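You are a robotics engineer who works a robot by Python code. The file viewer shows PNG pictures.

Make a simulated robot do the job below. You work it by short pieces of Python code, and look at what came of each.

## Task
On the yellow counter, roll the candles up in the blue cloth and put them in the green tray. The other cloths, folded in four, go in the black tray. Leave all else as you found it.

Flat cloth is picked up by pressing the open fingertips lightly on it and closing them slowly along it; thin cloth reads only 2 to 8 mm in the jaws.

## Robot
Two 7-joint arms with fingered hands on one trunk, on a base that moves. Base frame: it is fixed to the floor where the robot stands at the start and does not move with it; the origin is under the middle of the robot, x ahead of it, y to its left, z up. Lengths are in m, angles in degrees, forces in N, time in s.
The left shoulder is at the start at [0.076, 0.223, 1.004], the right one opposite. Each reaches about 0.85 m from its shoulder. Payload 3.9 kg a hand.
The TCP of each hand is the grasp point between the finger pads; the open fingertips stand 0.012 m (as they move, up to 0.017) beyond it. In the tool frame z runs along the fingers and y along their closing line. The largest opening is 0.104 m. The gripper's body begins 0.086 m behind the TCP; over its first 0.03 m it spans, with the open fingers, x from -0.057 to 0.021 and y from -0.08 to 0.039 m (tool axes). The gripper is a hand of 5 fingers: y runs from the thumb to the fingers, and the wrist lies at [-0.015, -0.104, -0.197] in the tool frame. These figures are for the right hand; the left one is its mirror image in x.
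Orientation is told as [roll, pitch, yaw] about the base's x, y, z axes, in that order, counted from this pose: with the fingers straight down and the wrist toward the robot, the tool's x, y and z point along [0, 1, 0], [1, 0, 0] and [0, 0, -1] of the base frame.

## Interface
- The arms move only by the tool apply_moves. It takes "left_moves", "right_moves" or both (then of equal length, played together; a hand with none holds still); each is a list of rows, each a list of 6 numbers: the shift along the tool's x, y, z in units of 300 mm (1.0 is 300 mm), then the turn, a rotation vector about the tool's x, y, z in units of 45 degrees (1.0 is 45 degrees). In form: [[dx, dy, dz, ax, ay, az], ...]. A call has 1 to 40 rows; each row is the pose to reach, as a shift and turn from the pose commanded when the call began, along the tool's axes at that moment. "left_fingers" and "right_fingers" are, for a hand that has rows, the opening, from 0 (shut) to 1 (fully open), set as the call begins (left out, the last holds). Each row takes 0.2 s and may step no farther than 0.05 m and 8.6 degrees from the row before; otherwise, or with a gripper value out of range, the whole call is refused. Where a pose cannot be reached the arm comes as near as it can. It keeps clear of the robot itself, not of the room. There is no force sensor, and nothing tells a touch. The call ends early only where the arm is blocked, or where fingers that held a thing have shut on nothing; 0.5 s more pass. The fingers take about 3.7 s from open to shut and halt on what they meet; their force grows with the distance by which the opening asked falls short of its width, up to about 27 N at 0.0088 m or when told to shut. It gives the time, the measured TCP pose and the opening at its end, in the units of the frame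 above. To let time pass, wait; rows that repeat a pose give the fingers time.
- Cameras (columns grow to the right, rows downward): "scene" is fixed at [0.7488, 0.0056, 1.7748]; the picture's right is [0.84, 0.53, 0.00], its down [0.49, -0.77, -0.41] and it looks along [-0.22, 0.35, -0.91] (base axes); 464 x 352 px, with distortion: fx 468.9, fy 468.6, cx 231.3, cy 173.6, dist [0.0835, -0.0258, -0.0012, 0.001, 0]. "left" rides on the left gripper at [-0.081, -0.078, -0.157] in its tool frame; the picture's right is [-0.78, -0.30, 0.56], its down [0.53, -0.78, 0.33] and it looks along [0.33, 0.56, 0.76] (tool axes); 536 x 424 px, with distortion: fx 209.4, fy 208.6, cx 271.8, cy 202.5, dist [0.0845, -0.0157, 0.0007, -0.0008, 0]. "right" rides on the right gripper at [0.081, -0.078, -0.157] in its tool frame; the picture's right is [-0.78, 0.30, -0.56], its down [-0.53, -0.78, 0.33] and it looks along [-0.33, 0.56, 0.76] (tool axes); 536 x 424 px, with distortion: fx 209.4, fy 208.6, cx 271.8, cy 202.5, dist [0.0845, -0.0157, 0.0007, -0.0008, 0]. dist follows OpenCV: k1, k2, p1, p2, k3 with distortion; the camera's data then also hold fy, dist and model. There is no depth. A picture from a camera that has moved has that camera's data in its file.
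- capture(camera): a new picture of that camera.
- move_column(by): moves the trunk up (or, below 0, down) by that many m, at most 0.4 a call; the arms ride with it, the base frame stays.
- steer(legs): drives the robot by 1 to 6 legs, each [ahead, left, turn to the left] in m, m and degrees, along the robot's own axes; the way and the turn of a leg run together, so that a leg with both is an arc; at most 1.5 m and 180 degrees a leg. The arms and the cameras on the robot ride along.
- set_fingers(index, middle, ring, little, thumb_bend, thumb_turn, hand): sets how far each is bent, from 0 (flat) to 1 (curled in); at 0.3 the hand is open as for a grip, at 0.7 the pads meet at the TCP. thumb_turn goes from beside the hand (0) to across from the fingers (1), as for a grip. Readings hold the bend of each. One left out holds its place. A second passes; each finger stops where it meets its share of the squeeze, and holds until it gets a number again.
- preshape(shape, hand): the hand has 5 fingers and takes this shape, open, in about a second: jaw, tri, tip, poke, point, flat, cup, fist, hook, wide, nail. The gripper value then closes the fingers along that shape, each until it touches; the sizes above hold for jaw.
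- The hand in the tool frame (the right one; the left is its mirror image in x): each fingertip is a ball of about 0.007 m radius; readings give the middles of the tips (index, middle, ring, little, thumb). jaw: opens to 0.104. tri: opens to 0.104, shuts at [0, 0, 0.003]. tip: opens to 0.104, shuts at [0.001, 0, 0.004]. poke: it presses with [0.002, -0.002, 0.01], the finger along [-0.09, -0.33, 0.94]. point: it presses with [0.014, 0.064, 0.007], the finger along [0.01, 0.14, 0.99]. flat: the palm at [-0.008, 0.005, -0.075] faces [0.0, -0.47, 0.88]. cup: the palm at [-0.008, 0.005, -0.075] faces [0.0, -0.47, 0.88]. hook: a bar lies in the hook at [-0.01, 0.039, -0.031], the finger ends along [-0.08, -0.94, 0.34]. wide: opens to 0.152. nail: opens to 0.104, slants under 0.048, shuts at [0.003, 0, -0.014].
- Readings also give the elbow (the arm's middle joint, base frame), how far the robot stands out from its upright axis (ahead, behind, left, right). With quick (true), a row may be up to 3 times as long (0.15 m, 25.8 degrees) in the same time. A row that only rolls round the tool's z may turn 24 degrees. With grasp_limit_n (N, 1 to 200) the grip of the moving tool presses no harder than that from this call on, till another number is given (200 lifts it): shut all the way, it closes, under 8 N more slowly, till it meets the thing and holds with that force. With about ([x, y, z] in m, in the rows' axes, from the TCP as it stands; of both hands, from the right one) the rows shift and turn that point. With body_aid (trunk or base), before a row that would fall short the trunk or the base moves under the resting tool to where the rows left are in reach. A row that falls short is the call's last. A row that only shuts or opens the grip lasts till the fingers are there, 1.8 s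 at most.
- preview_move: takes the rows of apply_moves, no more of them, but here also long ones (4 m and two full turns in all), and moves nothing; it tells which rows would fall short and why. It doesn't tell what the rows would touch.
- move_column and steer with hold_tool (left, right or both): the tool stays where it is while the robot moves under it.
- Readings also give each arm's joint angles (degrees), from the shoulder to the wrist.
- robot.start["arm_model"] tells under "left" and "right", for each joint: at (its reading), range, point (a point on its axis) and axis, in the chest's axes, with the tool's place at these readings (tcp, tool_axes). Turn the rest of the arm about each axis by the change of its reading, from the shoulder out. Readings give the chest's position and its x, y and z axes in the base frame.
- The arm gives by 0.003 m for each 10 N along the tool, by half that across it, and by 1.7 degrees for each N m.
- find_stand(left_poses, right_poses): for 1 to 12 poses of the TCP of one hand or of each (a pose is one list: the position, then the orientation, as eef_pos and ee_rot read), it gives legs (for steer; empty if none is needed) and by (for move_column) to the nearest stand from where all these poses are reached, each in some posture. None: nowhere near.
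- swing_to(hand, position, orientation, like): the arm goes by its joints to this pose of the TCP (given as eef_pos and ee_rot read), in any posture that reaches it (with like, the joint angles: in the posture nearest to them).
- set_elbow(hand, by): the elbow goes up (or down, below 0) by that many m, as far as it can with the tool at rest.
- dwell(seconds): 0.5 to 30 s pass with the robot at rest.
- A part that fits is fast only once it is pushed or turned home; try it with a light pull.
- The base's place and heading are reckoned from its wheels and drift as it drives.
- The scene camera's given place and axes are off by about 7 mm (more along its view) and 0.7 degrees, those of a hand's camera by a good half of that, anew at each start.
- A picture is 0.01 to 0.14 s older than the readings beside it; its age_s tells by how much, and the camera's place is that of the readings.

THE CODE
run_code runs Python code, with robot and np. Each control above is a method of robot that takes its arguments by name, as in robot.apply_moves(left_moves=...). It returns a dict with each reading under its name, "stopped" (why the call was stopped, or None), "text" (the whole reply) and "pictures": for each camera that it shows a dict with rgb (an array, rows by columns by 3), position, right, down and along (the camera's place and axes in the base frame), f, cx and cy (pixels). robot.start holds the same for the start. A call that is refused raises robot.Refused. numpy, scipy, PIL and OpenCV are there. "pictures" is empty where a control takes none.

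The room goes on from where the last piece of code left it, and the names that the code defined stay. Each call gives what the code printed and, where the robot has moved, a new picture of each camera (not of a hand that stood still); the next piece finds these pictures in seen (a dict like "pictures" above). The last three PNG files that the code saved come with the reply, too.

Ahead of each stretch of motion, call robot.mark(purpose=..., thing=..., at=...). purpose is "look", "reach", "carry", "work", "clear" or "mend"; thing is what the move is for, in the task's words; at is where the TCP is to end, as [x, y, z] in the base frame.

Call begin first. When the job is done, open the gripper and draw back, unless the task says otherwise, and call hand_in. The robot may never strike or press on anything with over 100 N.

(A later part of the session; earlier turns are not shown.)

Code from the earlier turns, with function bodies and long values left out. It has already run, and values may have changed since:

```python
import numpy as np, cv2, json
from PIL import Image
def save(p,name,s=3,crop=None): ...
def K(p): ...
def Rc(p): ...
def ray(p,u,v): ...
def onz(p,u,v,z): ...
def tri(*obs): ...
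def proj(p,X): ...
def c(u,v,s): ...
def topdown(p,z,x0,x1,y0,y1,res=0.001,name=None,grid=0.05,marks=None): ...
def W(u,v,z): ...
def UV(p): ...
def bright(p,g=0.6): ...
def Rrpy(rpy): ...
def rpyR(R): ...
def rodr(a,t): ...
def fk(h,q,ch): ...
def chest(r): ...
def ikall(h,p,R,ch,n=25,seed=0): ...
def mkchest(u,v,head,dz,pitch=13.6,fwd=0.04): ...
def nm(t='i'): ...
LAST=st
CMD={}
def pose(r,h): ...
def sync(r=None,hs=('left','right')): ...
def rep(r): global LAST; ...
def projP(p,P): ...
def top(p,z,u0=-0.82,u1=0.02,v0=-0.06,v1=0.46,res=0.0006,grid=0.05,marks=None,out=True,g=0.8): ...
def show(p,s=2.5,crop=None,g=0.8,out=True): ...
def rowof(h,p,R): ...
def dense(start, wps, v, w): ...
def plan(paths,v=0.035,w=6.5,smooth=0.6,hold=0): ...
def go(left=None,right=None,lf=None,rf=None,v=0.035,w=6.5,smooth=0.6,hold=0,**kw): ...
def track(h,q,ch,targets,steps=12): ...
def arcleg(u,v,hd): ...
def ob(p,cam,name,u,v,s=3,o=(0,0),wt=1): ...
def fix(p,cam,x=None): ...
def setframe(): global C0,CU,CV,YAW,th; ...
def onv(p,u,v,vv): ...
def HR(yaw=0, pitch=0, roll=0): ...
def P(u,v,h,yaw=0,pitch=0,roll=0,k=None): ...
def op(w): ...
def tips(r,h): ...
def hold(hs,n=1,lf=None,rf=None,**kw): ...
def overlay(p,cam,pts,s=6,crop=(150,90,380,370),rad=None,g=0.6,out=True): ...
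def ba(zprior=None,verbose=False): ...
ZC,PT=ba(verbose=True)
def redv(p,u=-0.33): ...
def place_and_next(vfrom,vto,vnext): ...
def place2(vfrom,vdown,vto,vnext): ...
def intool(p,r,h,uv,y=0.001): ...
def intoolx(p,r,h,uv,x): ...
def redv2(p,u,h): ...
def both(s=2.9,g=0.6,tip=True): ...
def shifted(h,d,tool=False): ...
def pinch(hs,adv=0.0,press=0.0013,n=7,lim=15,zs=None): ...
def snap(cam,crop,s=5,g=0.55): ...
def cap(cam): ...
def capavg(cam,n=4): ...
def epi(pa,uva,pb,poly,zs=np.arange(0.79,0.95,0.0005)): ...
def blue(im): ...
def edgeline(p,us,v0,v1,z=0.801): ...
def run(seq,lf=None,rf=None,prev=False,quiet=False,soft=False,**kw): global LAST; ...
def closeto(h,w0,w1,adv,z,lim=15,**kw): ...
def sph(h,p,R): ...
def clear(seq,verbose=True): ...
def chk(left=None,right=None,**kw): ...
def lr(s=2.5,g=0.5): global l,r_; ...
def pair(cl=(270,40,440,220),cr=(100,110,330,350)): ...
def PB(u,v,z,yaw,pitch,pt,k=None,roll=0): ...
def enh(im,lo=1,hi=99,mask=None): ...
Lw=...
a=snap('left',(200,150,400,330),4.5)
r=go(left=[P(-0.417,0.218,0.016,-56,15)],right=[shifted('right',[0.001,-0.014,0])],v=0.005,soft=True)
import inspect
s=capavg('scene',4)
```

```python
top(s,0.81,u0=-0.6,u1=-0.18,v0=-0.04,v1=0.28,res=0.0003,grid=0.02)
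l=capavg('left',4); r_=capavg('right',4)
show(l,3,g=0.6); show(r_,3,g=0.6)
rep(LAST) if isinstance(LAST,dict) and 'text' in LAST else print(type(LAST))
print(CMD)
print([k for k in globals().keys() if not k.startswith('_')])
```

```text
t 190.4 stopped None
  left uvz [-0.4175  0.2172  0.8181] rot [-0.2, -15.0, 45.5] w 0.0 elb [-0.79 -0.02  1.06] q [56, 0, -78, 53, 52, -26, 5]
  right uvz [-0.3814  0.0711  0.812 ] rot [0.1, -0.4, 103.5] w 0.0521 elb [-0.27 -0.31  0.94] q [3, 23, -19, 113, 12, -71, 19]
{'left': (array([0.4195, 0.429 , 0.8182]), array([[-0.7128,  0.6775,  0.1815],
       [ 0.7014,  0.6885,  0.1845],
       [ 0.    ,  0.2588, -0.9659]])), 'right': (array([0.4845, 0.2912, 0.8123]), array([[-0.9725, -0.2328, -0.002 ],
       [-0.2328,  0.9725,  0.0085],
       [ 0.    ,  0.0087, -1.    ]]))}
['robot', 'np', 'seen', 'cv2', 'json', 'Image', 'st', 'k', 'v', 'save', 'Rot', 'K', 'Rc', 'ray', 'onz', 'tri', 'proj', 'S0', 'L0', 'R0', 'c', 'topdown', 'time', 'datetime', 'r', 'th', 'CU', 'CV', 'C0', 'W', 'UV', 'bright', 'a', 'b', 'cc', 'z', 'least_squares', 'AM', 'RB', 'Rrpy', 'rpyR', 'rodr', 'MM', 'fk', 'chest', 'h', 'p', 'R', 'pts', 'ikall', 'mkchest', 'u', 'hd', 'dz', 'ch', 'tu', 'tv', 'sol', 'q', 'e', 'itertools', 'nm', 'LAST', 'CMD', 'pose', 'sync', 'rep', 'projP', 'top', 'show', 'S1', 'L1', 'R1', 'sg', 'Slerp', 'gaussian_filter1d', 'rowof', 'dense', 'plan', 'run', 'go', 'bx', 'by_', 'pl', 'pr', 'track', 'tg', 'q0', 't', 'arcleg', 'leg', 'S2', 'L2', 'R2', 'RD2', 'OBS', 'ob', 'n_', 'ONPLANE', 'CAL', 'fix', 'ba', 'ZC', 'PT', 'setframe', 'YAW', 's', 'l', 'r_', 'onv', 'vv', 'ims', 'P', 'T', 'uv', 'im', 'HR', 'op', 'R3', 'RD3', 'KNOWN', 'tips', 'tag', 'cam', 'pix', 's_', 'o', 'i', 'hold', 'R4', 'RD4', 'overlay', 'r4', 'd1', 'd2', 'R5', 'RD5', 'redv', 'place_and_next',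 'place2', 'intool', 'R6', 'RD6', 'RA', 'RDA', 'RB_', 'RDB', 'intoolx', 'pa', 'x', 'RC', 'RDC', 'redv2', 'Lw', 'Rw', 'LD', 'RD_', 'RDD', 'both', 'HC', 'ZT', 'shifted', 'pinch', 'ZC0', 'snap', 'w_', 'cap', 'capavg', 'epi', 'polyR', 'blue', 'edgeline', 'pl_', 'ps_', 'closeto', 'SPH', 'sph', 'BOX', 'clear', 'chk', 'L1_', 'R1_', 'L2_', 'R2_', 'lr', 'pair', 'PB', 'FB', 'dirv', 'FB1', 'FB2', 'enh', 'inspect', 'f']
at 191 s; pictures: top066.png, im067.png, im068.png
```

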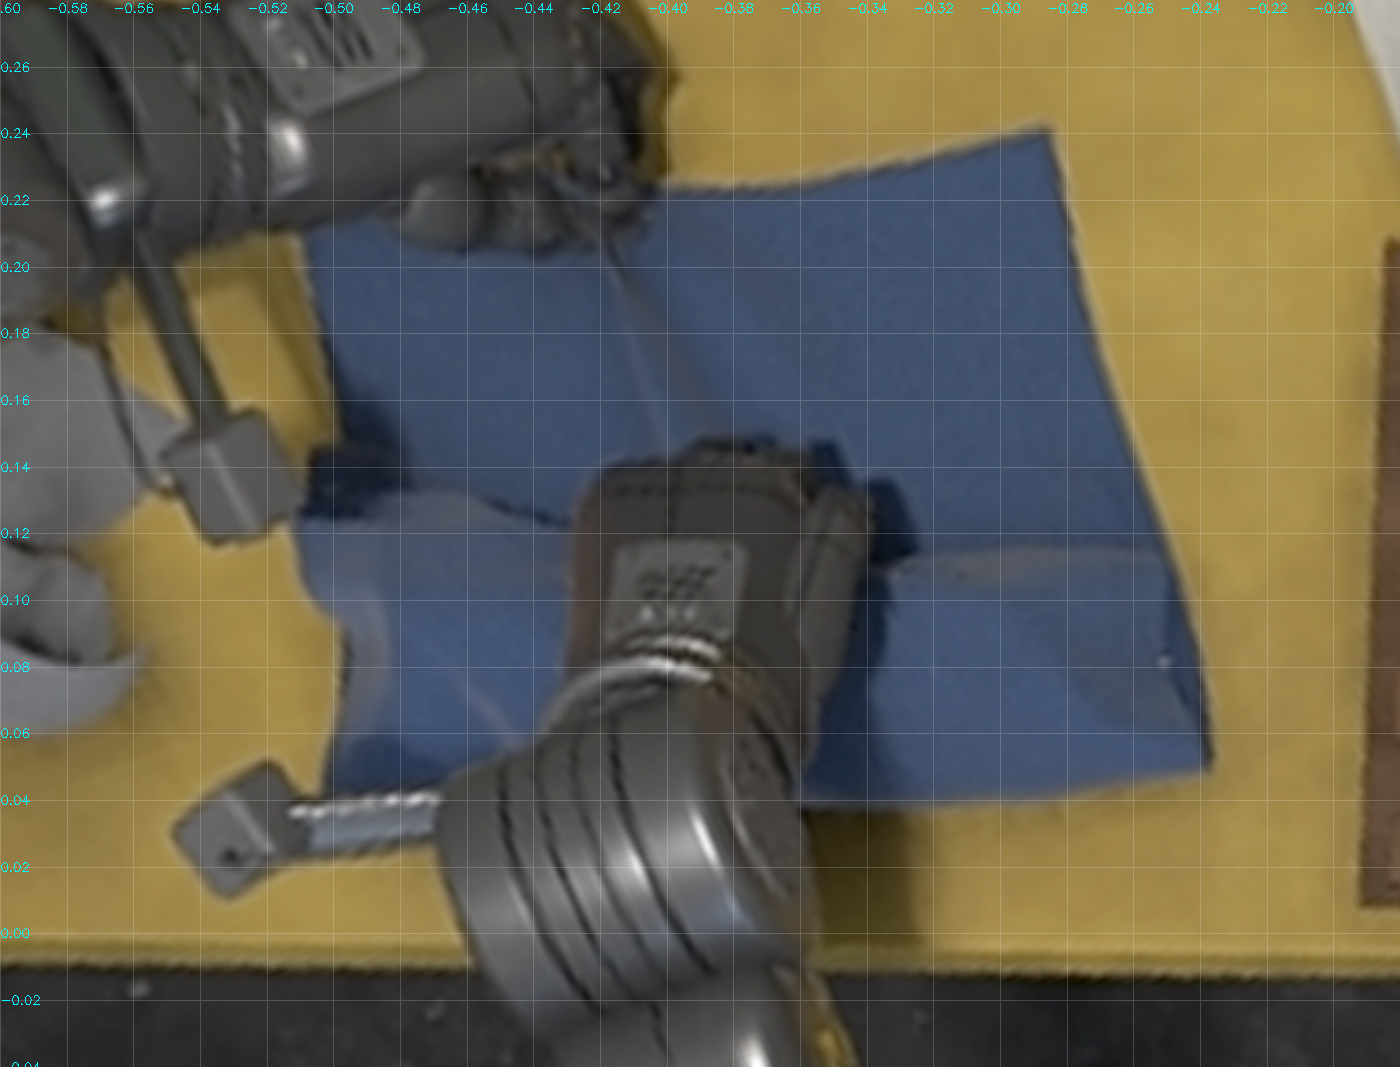

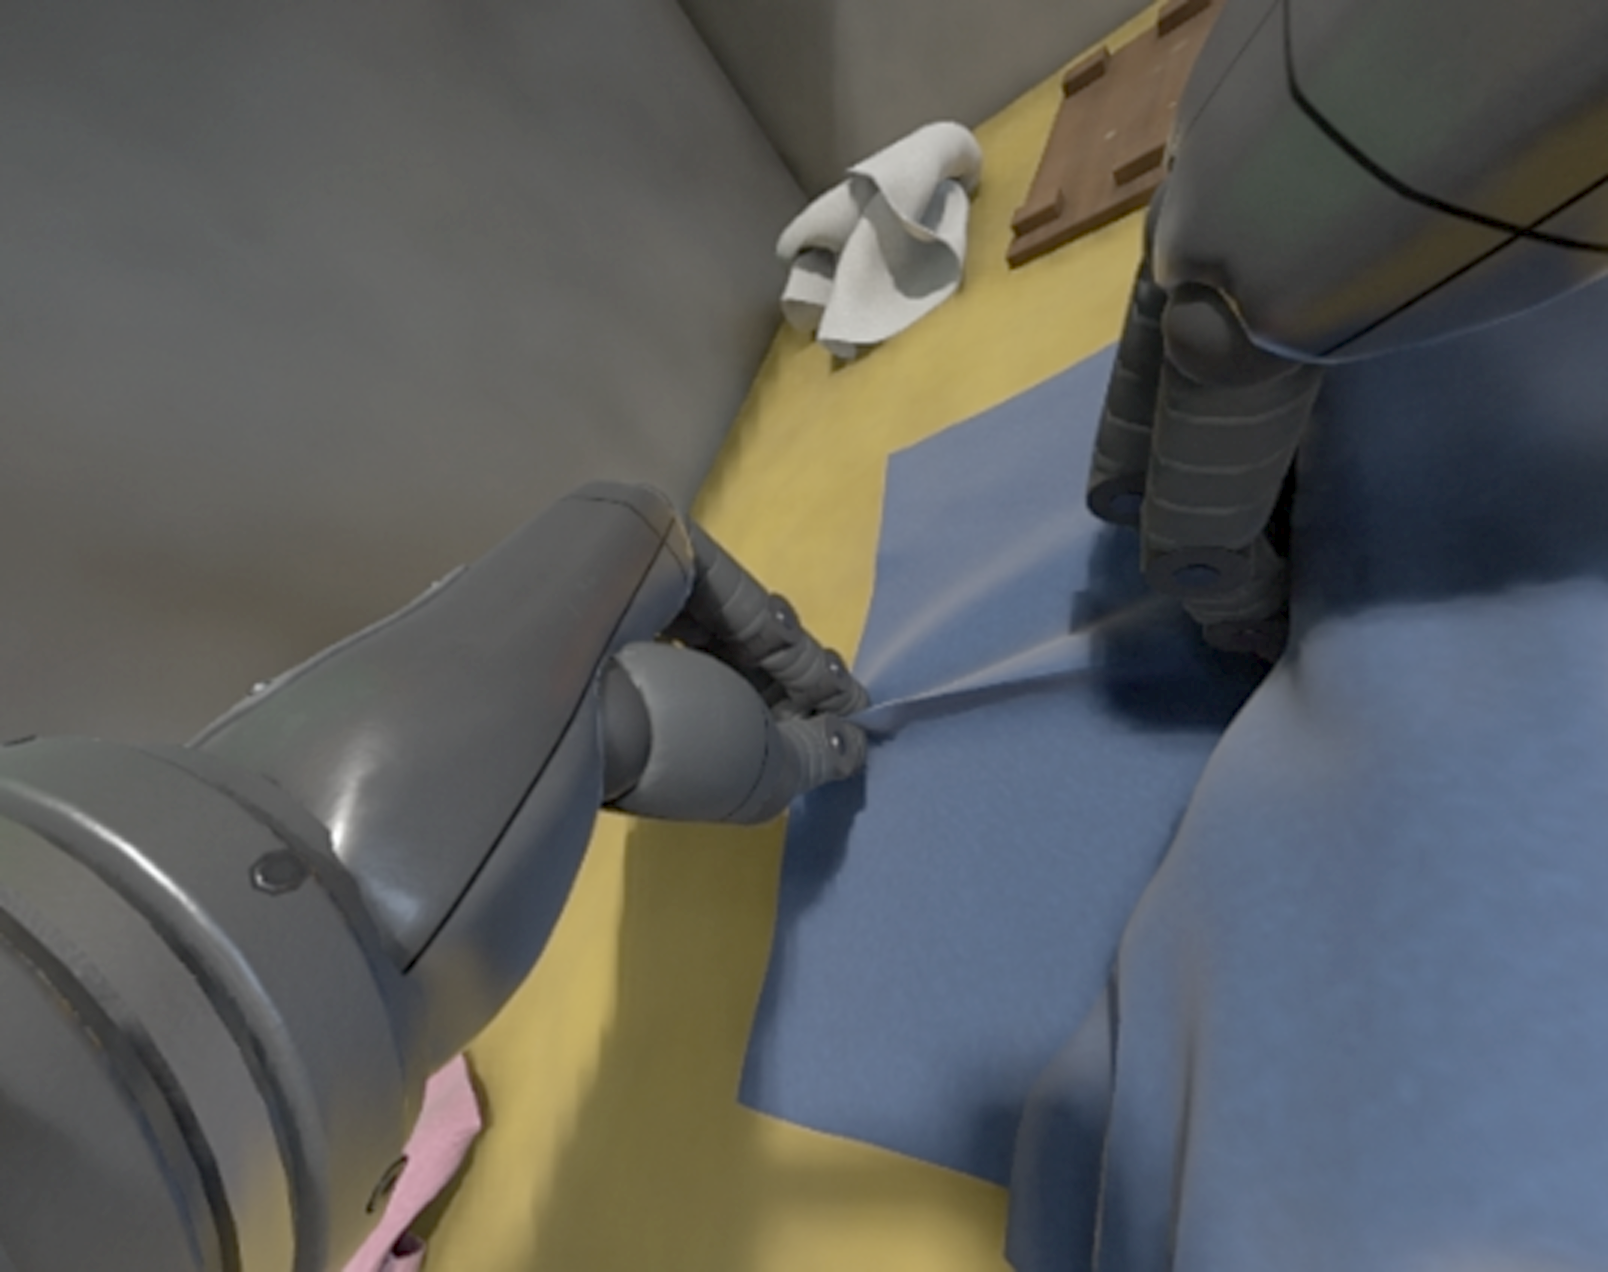

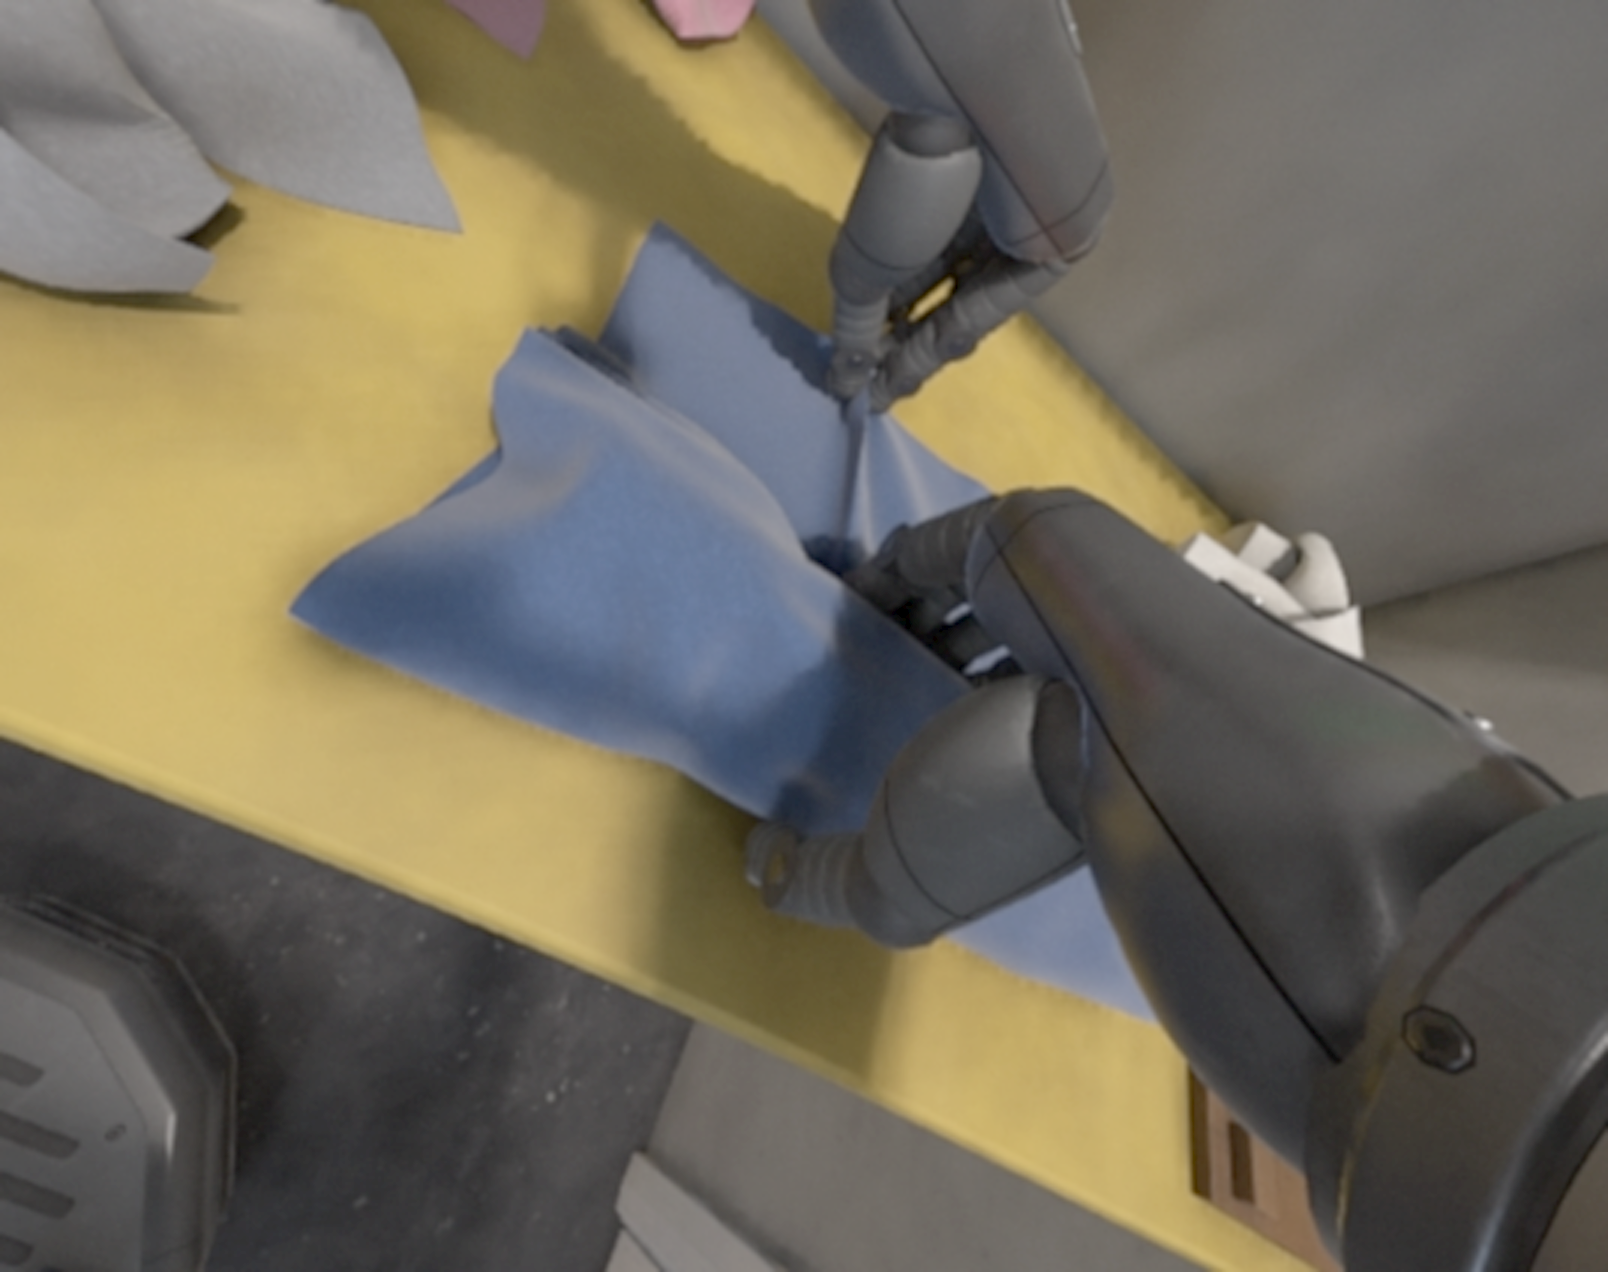

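```python
Lp=[shifted('left',[-0.002,0.011,0.0])]; Rp=[shifted('right',[0,-0.006,0])]
print(type(Lp[0]),len(Lp[0]))
chk(left=Lp,right=Rp)
robot.mark(purpose='work',thing='blue cloth',at=[float(x) for x in Lp[0][0]])
r=go(left=Lp,right=Rp,v=0.006,soft=True)
s=capavg('scene',3); top(s,0.81,u0=-0.6,u1=-0.18,v0=-0.04,v1=0.28,res=0.0003,grid=0.02)
lr()
```

```text
<class 'tuple'> 2
clear {('left', 'counter'): (0.03, 1, 9), ('right', 'counter'): (0.029, 1, 7)}
3 rows every row is in reach
left 
t 191.8 stopped None
  left uvz [-0.4191  0.2289  0.8181] rot [-0.2, -15.0, 45.5] w 0.0 elb [-0.79 -0.02  1.06] q [57, -1, -79, 49, 58, -24, -1]
  right uvz [-0.3809  0.0648  0.8119] rot [0.1, -0.5, 103.6] w 0.0521 elb [-0.26 -0.32  0.94] q [2, 24, -18, 114, 12, -71, 19]
at 192 s; pictures: scene, right, left, top069.png, i070.png
```

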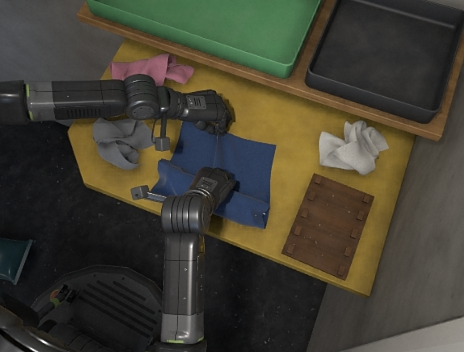

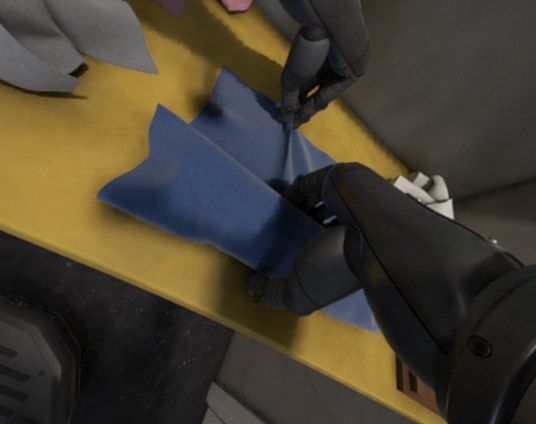

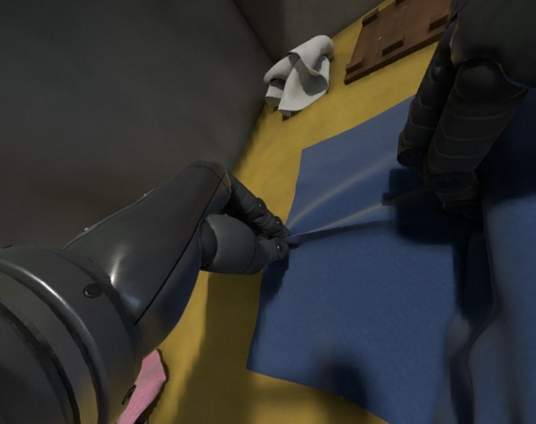

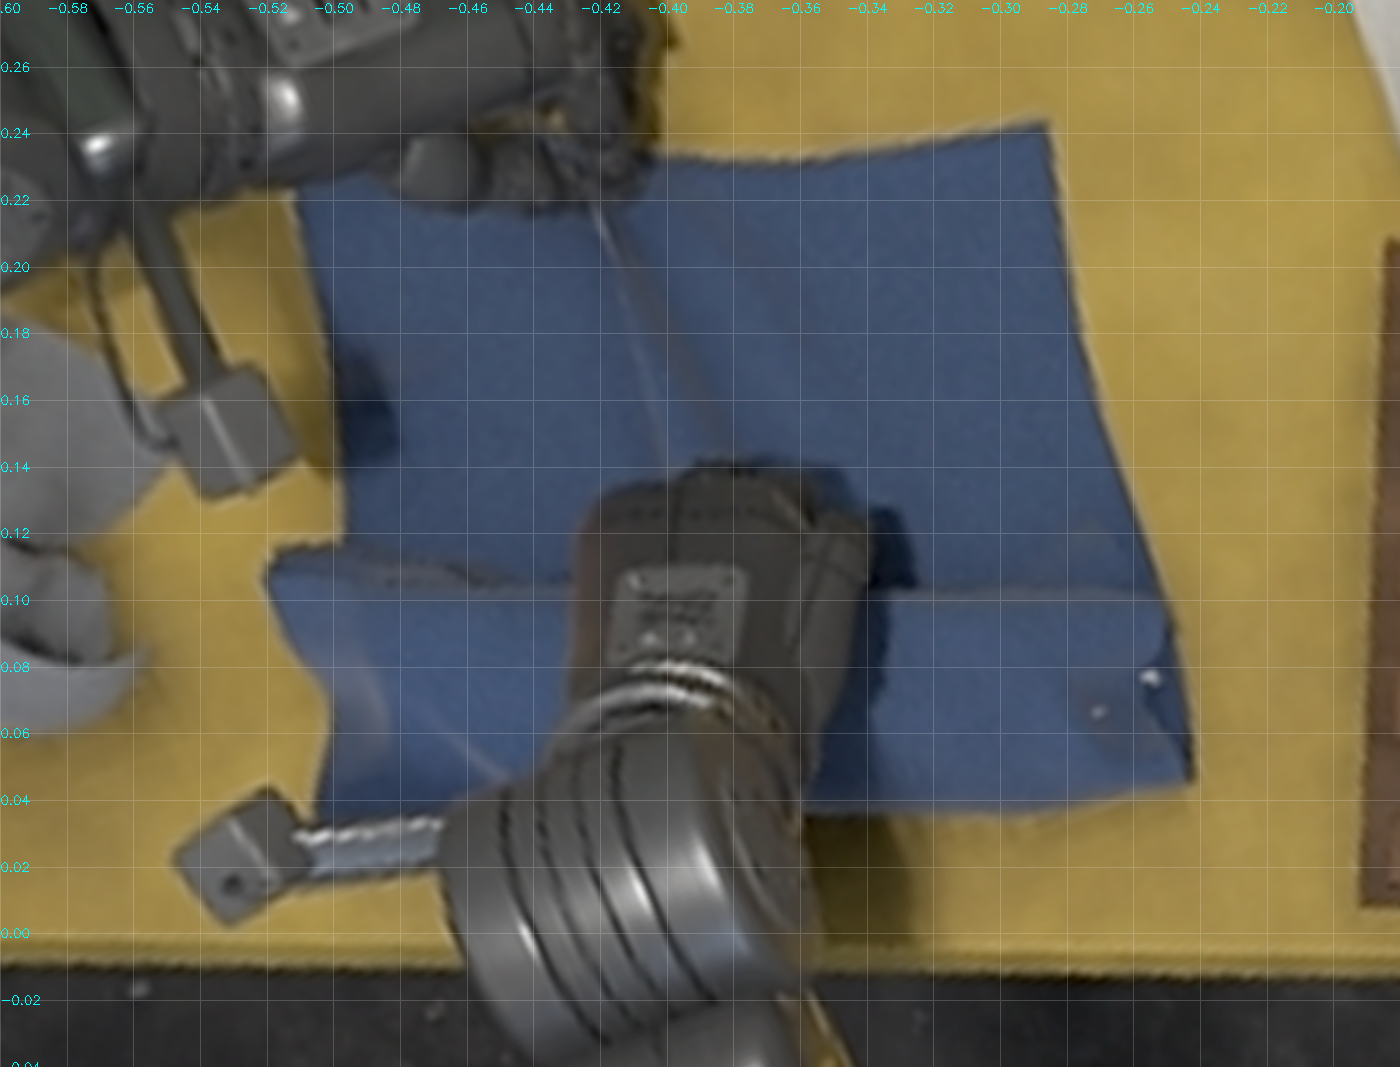

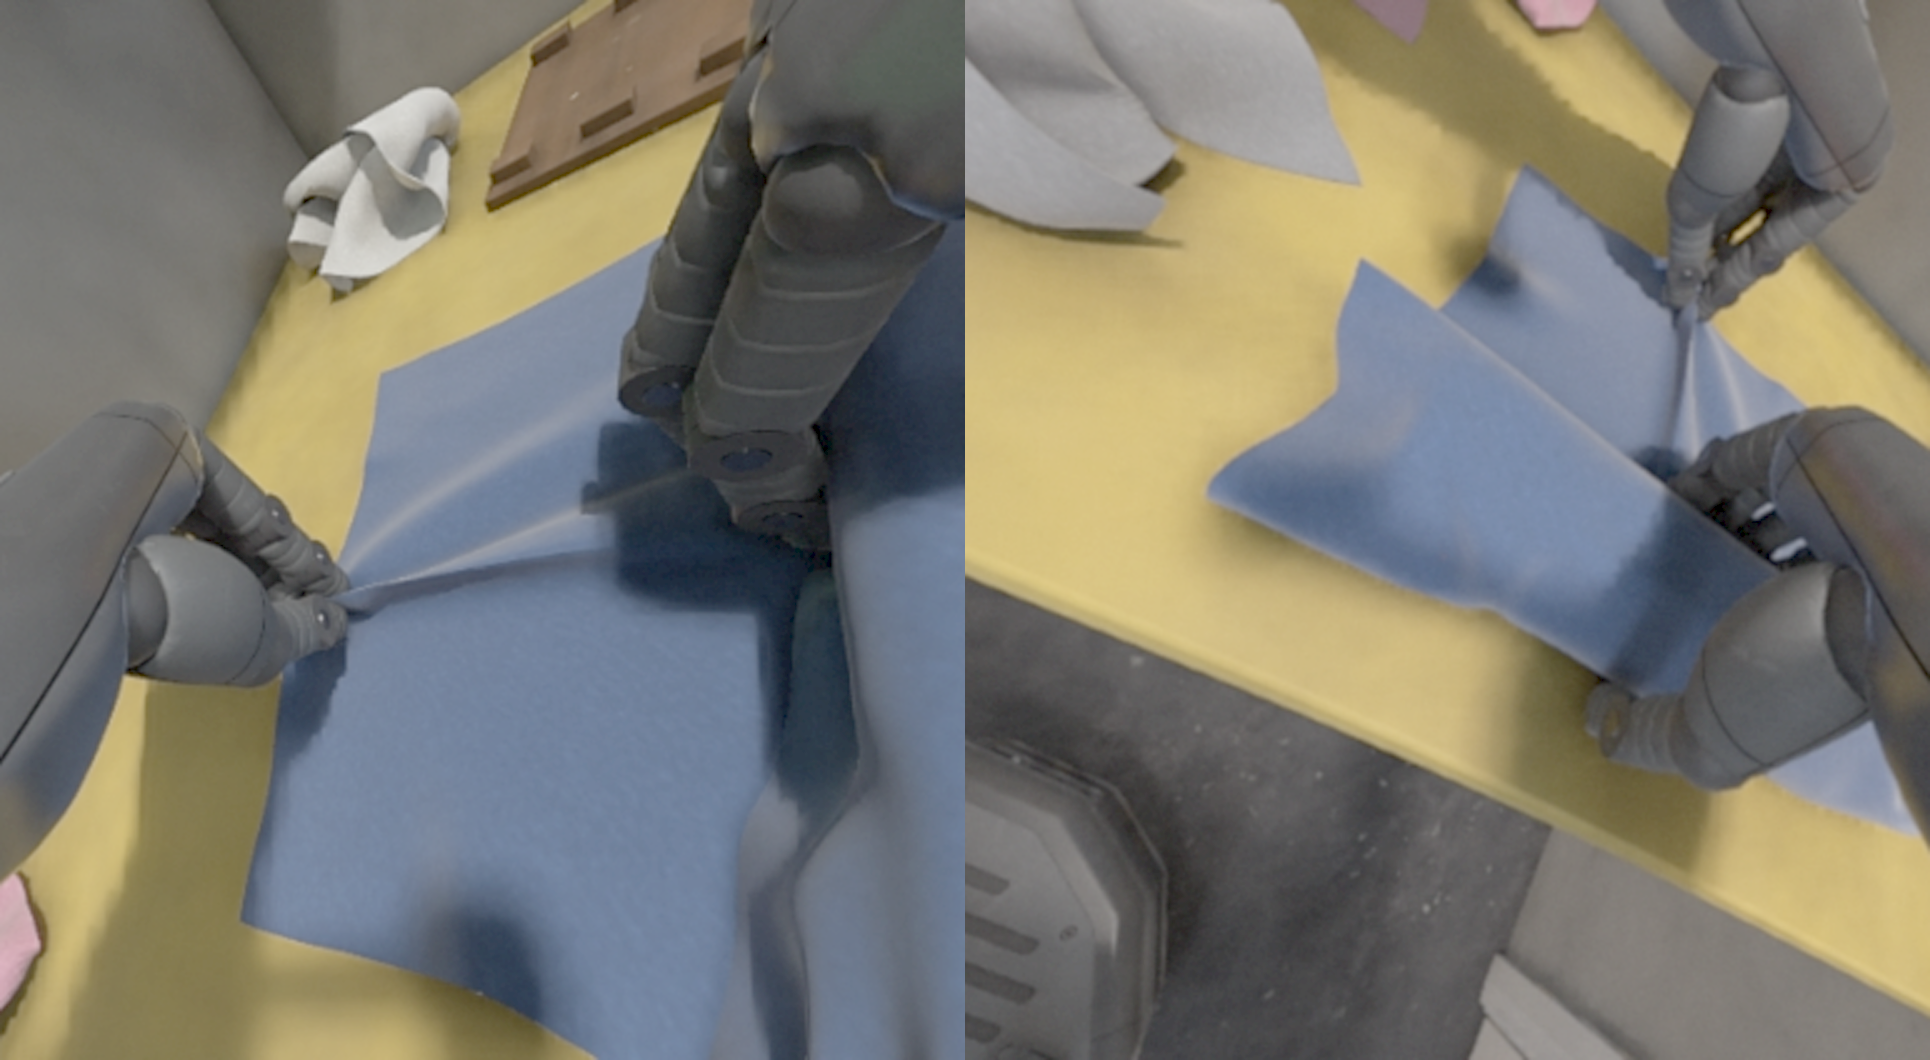

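```python
l=capavg('left',6)
show(l,6,crop=(380,120,536,424),g=0.45)
s=capavg('scene',6); show(s,9,crop=(140,110,290,240),g=0.6)
r_=capavg('right',6); show(r_,6,crop=(80,50,380,310),g=0.5)
```

```text
at 192 s; pictures: im071.png, im072.png, im073.png
```

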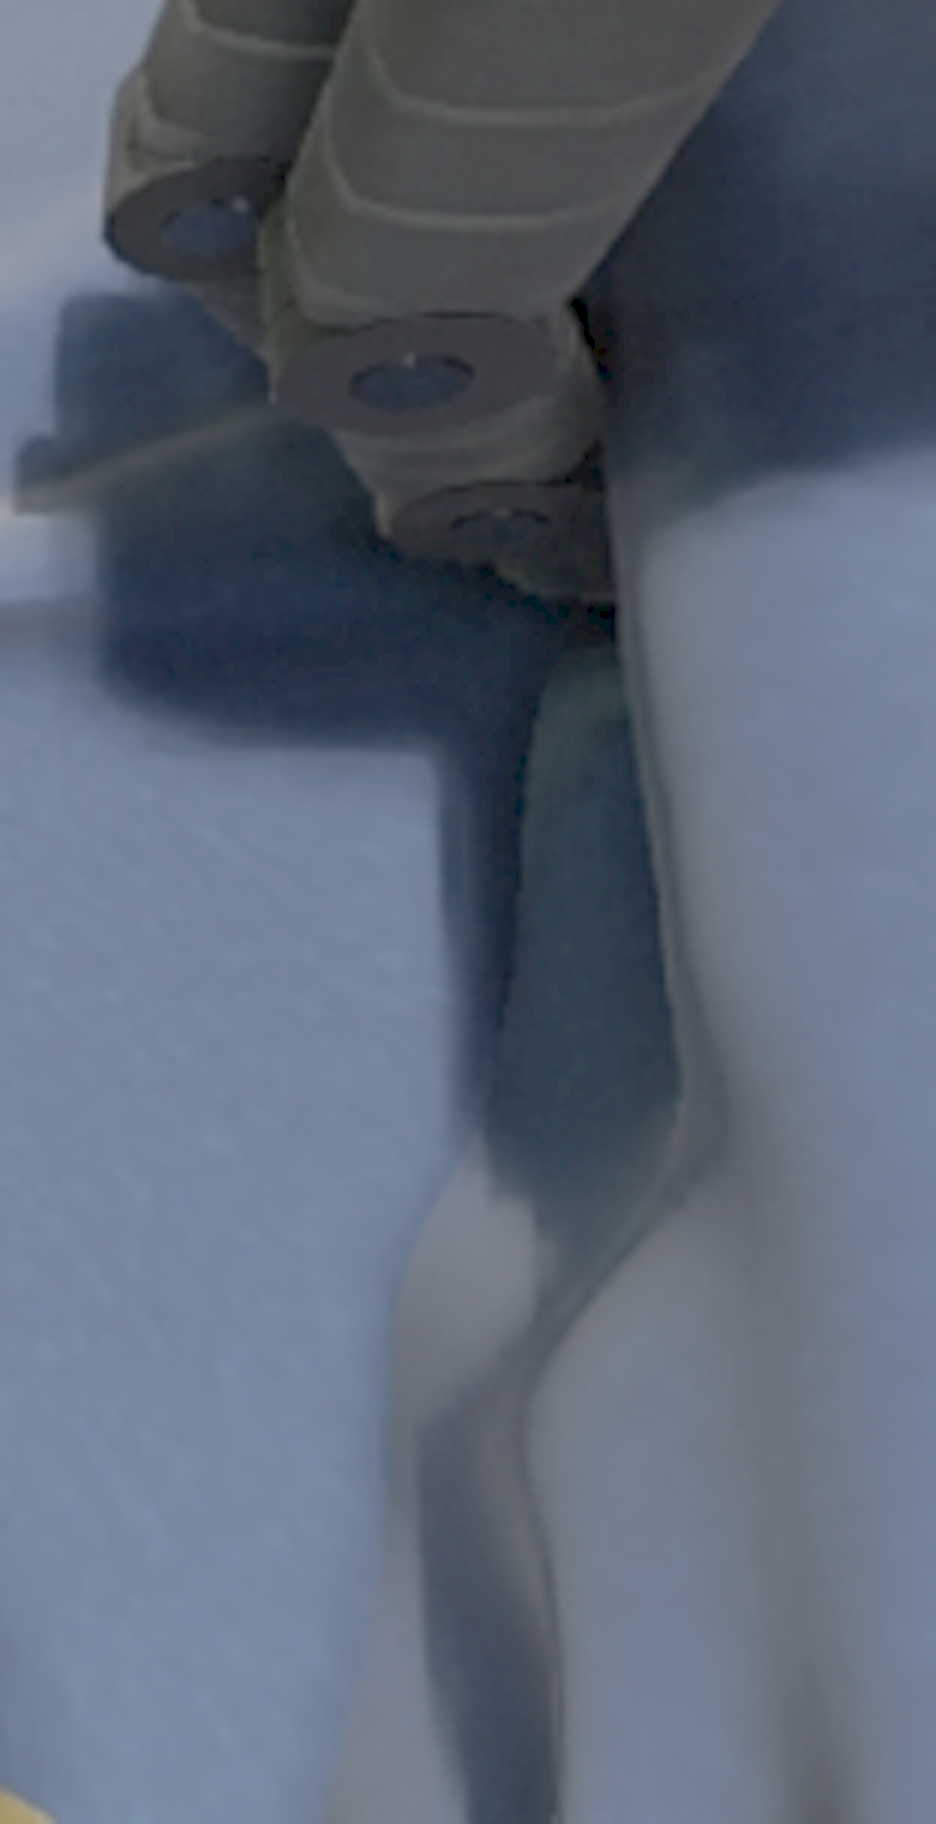

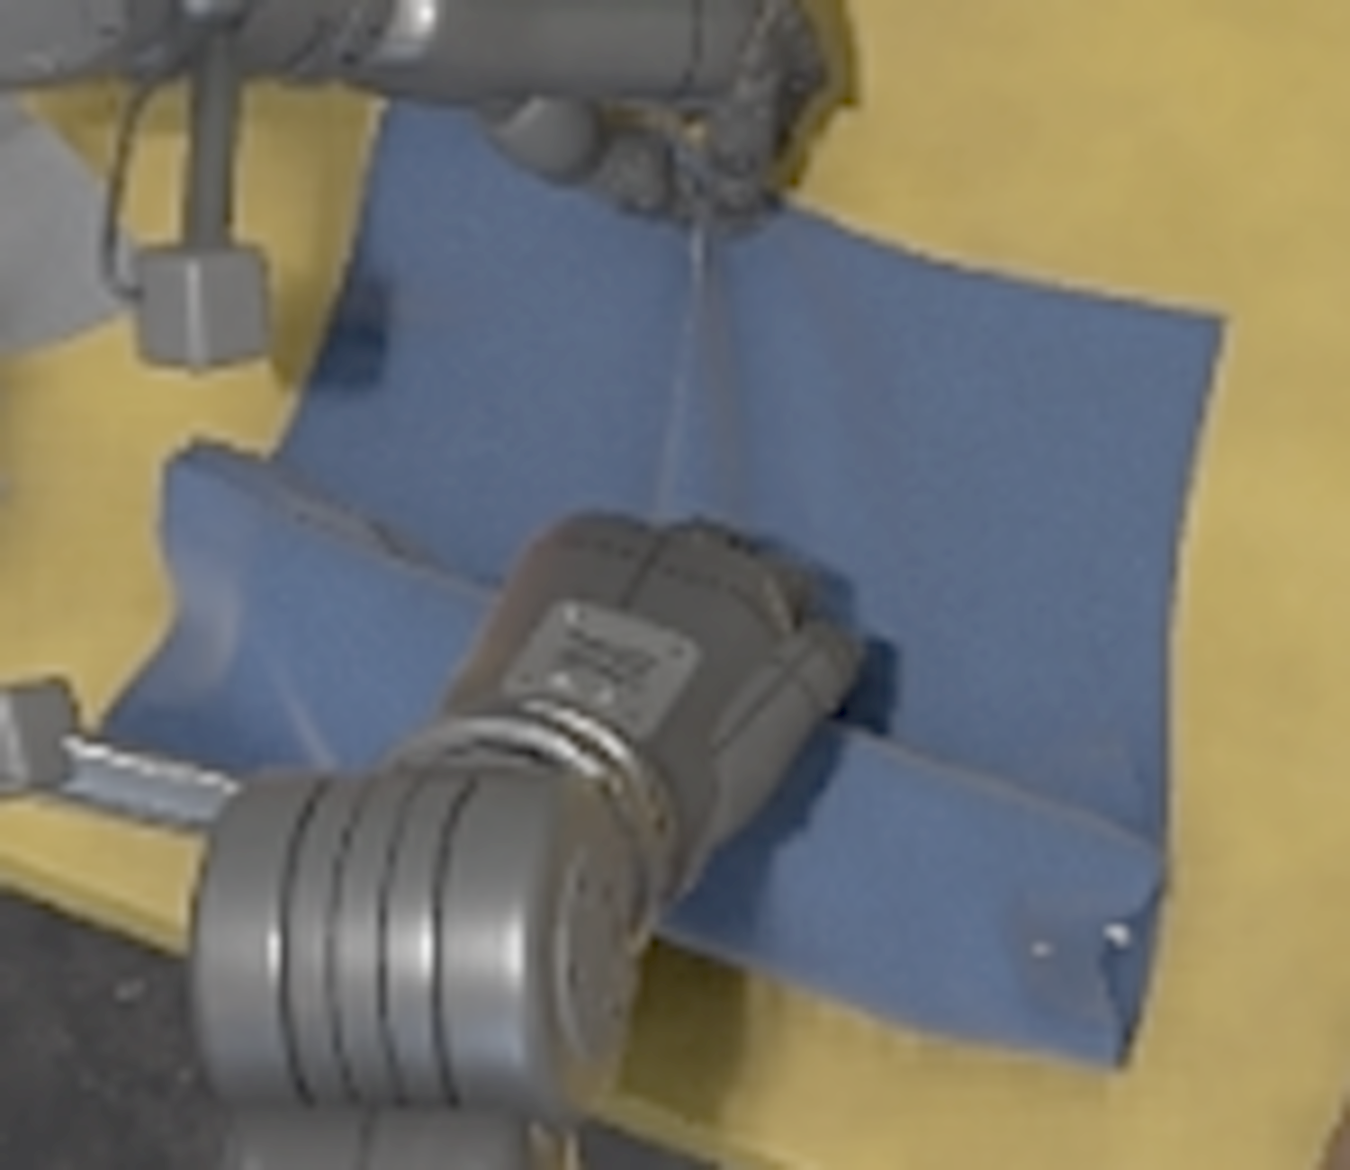

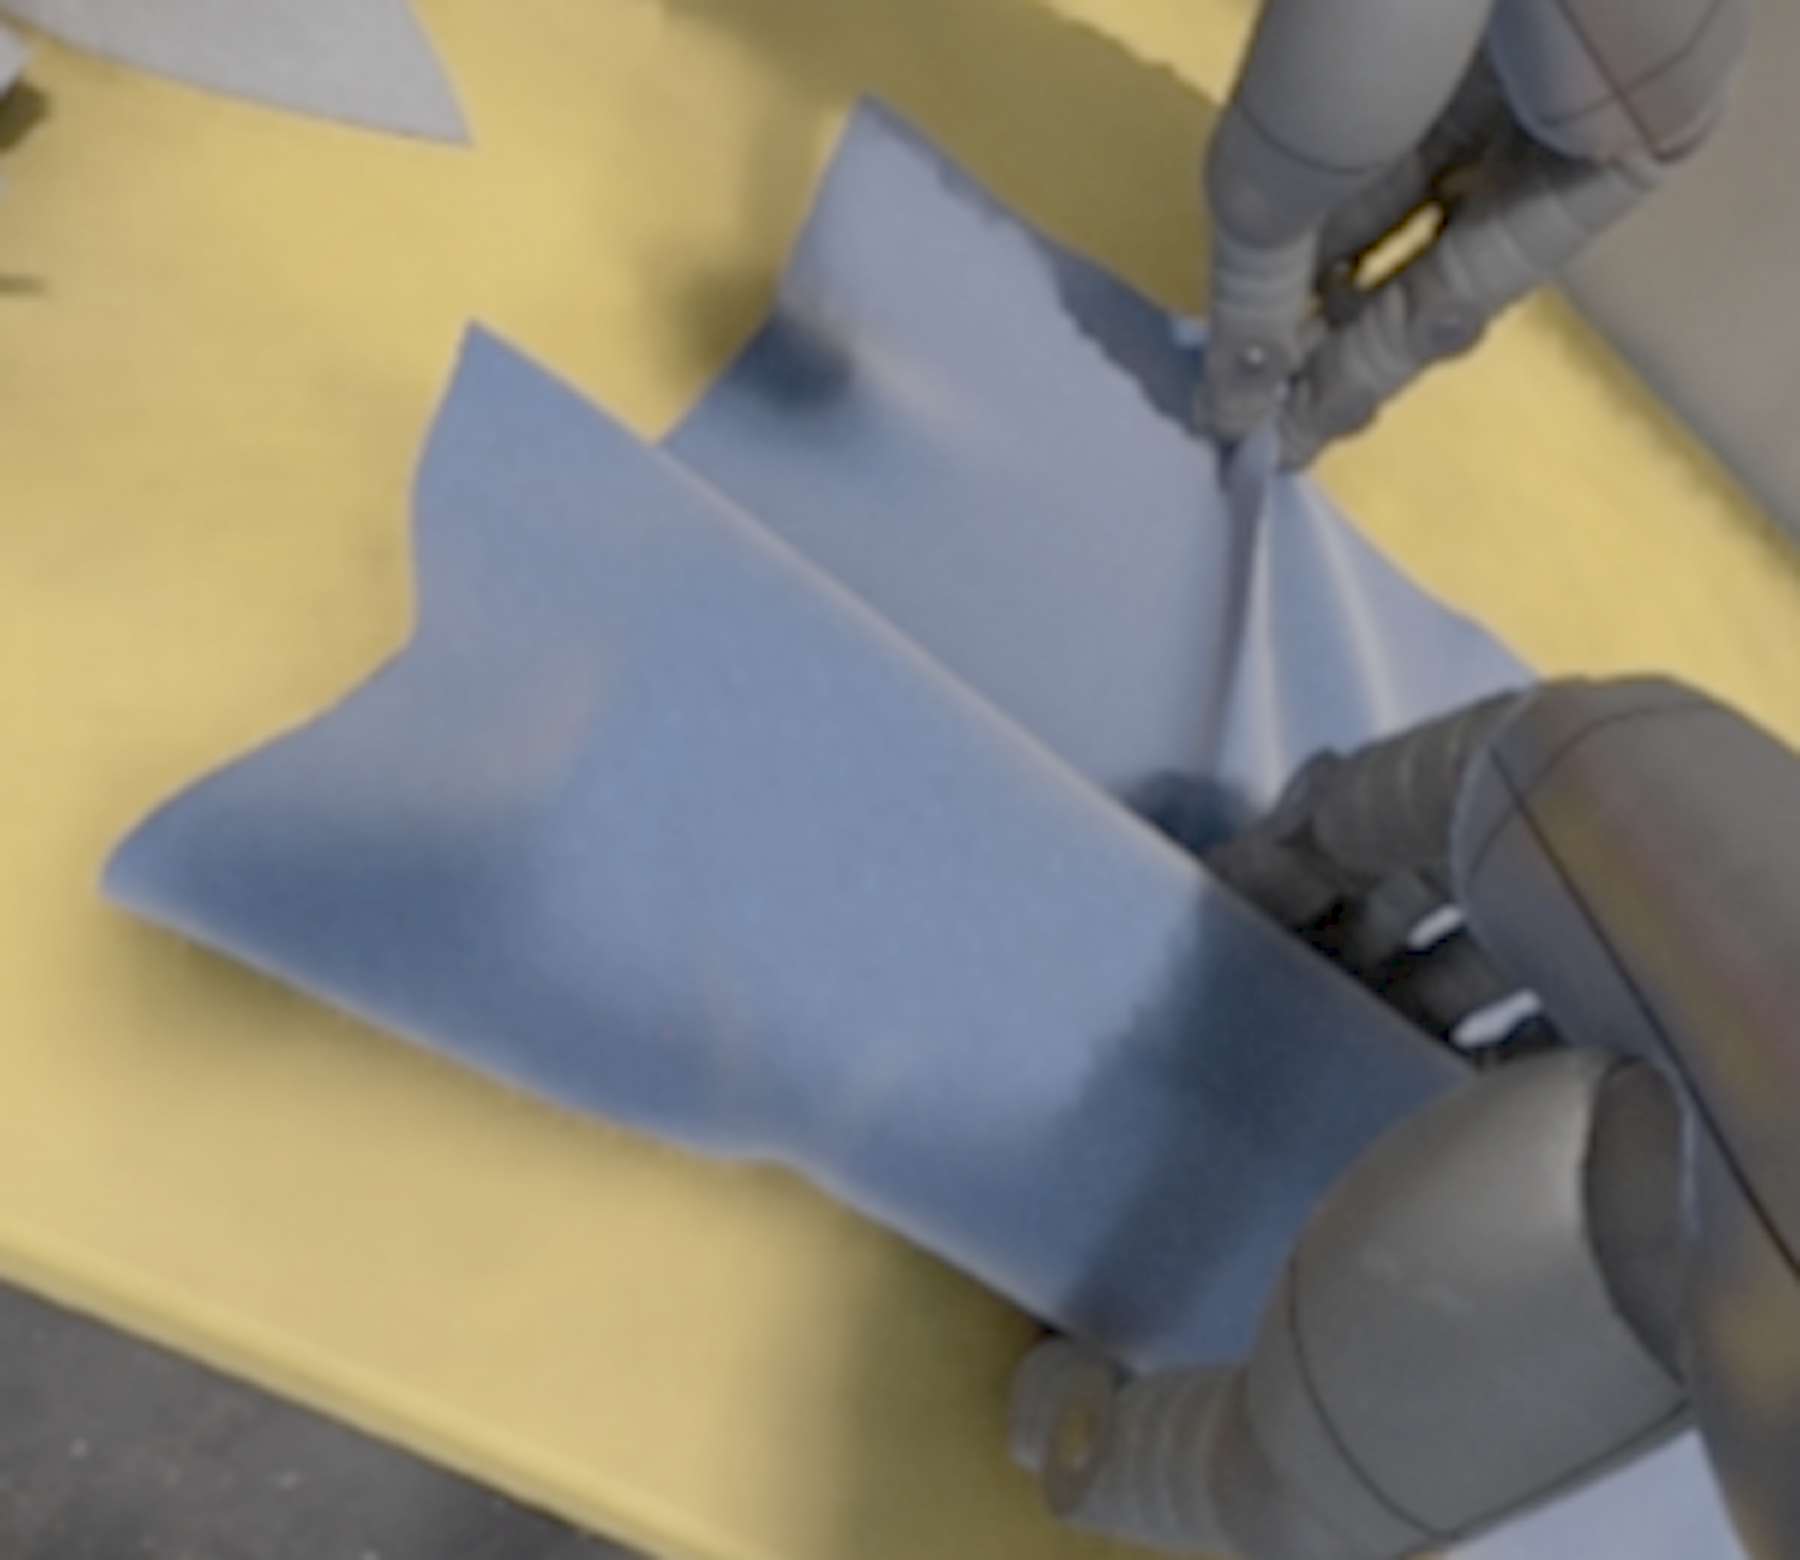

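```python
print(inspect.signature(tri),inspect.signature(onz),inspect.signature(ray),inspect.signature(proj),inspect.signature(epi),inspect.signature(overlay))
def T2(*obs):
    # obs: (pic,px,py)
    A=np.zeros((3,3)); b=np.zeros(3); rays=[]
    for p,x,y in obs:
        o=np.array(p['position']); d=ray(p,x,y)
        if isinstance(d,tuple): d=d[1]
        d=np.array(d)/np.linalg.norm(d); M=np.eye(3)-np.outer(d,d); A+=M; b+=M@o; rays.append((o,M))
    X=np.linalg.solve(A,b)
    return np.round(UV(X),4), [round(float(np.linalg.norm(M@(X-o))),4) for o,M in rays]
print(ray(s,100,100))
print(T2((r_,80+472/6,50+322/6),(s,140+170/9,110+460/9)))
# crease line: plane from right cam, rays from scene
def planeline(p,a,b):
    o=np.array(p['position']); da=ray(p,*a); db=ray(p,*b)
    if isinstance(da,tuple): da=da[1]; db=db[1]
    return o,np.cross(da,db)
def hit(p,px,pl):
    o=np.array(p['position']); d=ray(p,*px)
    if isinstance(d,tuple): d=d[1]
    t=np.dot(pl[0]-o,pl[1])/np.dot(d,pl[1]); return np.round(UV(o+t*d),4)
pl=planeline(r_,(80+700/6,50+490/6),(80+1400/6,50+1030/6))
for px in [(330,550),(470,595),(850,725),(1100,820)]:
    print(hit(s,(140+px[0]/9,110+px[1]/9),pl))
pl=planeline(r_,(80+800/6,50+1175/6),(80+1130/6,50+1370/6))
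for px in [(700,940),(900,1020)]:
    print('rear',hit(s,(140+px[0]/9,110+px[1]/9),pl))
```

```text
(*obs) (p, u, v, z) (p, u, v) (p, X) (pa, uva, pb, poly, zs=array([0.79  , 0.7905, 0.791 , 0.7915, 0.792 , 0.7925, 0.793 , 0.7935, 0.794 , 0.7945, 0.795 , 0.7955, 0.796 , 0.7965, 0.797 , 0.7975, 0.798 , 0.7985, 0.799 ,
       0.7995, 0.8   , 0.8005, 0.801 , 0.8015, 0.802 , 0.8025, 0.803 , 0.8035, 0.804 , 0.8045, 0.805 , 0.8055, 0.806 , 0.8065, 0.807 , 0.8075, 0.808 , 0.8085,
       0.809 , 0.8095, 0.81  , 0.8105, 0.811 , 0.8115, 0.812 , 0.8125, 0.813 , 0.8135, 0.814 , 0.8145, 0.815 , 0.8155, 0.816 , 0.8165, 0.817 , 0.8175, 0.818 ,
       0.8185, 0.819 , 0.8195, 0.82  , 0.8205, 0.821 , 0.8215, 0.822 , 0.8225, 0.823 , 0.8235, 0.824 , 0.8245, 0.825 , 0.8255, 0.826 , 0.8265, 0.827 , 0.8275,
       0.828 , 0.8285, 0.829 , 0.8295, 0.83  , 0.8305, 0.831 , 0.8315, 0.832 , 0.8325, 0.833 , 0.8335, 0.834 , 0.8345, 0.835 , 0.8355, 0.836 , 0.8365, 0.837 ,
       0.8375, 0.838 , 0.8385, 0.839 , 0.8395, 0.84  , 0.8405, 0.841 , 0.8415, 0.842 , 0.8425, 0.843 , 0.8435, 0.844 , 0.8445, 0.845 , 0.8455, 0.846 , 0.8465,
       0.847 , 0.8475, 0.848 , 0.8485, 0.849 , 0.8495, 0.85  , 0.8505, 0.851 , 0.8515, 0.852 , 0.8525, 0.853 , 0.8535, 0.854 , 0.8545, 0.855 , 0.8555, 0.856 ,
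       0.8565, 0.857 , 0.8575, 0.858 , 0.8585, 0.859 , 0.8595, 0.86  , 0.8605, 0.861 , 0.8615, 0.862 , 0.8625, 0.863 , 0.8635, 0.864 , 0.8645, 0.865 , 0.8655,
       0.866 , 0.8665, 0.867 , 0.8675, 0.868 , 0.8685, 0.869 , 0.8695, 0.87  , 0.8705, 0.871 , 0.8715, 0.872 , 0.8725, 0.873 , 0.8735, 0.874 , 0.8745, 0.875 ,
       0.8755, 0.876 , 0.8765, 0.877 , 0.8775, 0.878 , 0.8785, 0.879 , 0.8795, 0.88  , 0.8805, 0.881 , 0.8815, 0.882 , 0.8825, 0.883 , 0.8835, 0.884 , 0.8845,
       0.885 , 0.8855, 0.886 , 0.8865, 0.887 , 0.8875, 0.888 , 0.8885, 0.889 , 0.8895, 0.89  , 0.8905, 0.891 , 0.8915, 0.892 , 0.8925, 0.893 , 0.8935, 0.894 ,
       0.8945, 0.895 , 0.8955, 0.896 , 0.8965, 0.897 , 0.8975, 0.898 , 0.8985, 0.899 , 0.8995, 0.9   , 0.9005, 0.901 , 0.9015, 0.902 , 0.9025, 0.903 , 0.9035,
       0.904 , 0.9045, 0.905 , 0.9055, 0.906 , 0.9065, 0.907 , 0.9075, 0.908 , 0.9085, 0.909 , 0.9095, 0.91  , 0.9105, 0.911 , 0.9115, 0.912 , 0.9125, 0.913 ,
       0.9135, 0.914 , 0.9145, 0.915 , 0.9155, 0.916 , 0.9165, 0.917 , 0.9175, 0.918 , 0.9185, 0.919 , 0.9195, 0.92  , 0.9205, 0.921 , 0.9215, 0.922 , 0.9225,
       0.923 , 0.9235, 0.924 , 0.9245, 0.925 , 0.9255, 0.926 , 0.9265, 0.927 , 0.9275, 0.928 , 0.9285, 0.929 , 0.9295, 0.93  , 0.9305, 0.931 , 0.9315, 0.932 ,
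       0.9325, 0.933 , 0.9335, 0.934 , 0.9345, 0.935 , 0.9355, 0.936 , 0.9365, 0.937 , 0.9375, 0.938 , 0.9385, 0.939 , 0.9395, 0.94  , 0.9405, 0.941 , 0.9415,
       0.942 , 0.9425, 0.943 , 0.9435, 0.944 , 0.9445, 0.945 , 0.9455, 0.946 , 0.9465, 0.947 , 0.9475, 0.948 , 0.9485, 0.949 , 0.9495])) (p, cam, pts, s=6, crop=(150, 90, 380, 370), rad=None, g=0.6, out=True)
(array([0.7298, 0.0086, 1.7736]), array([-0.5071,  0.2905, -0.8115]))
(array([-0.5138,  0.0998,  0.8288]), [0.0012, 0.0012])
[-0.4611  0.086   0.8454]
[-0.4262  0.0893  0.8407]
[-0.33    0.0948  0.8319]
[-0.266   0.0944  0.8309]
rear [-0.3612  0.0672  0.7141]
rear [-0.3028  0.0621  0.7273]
at 192 s; pictures: none, as the robot has not moved
```

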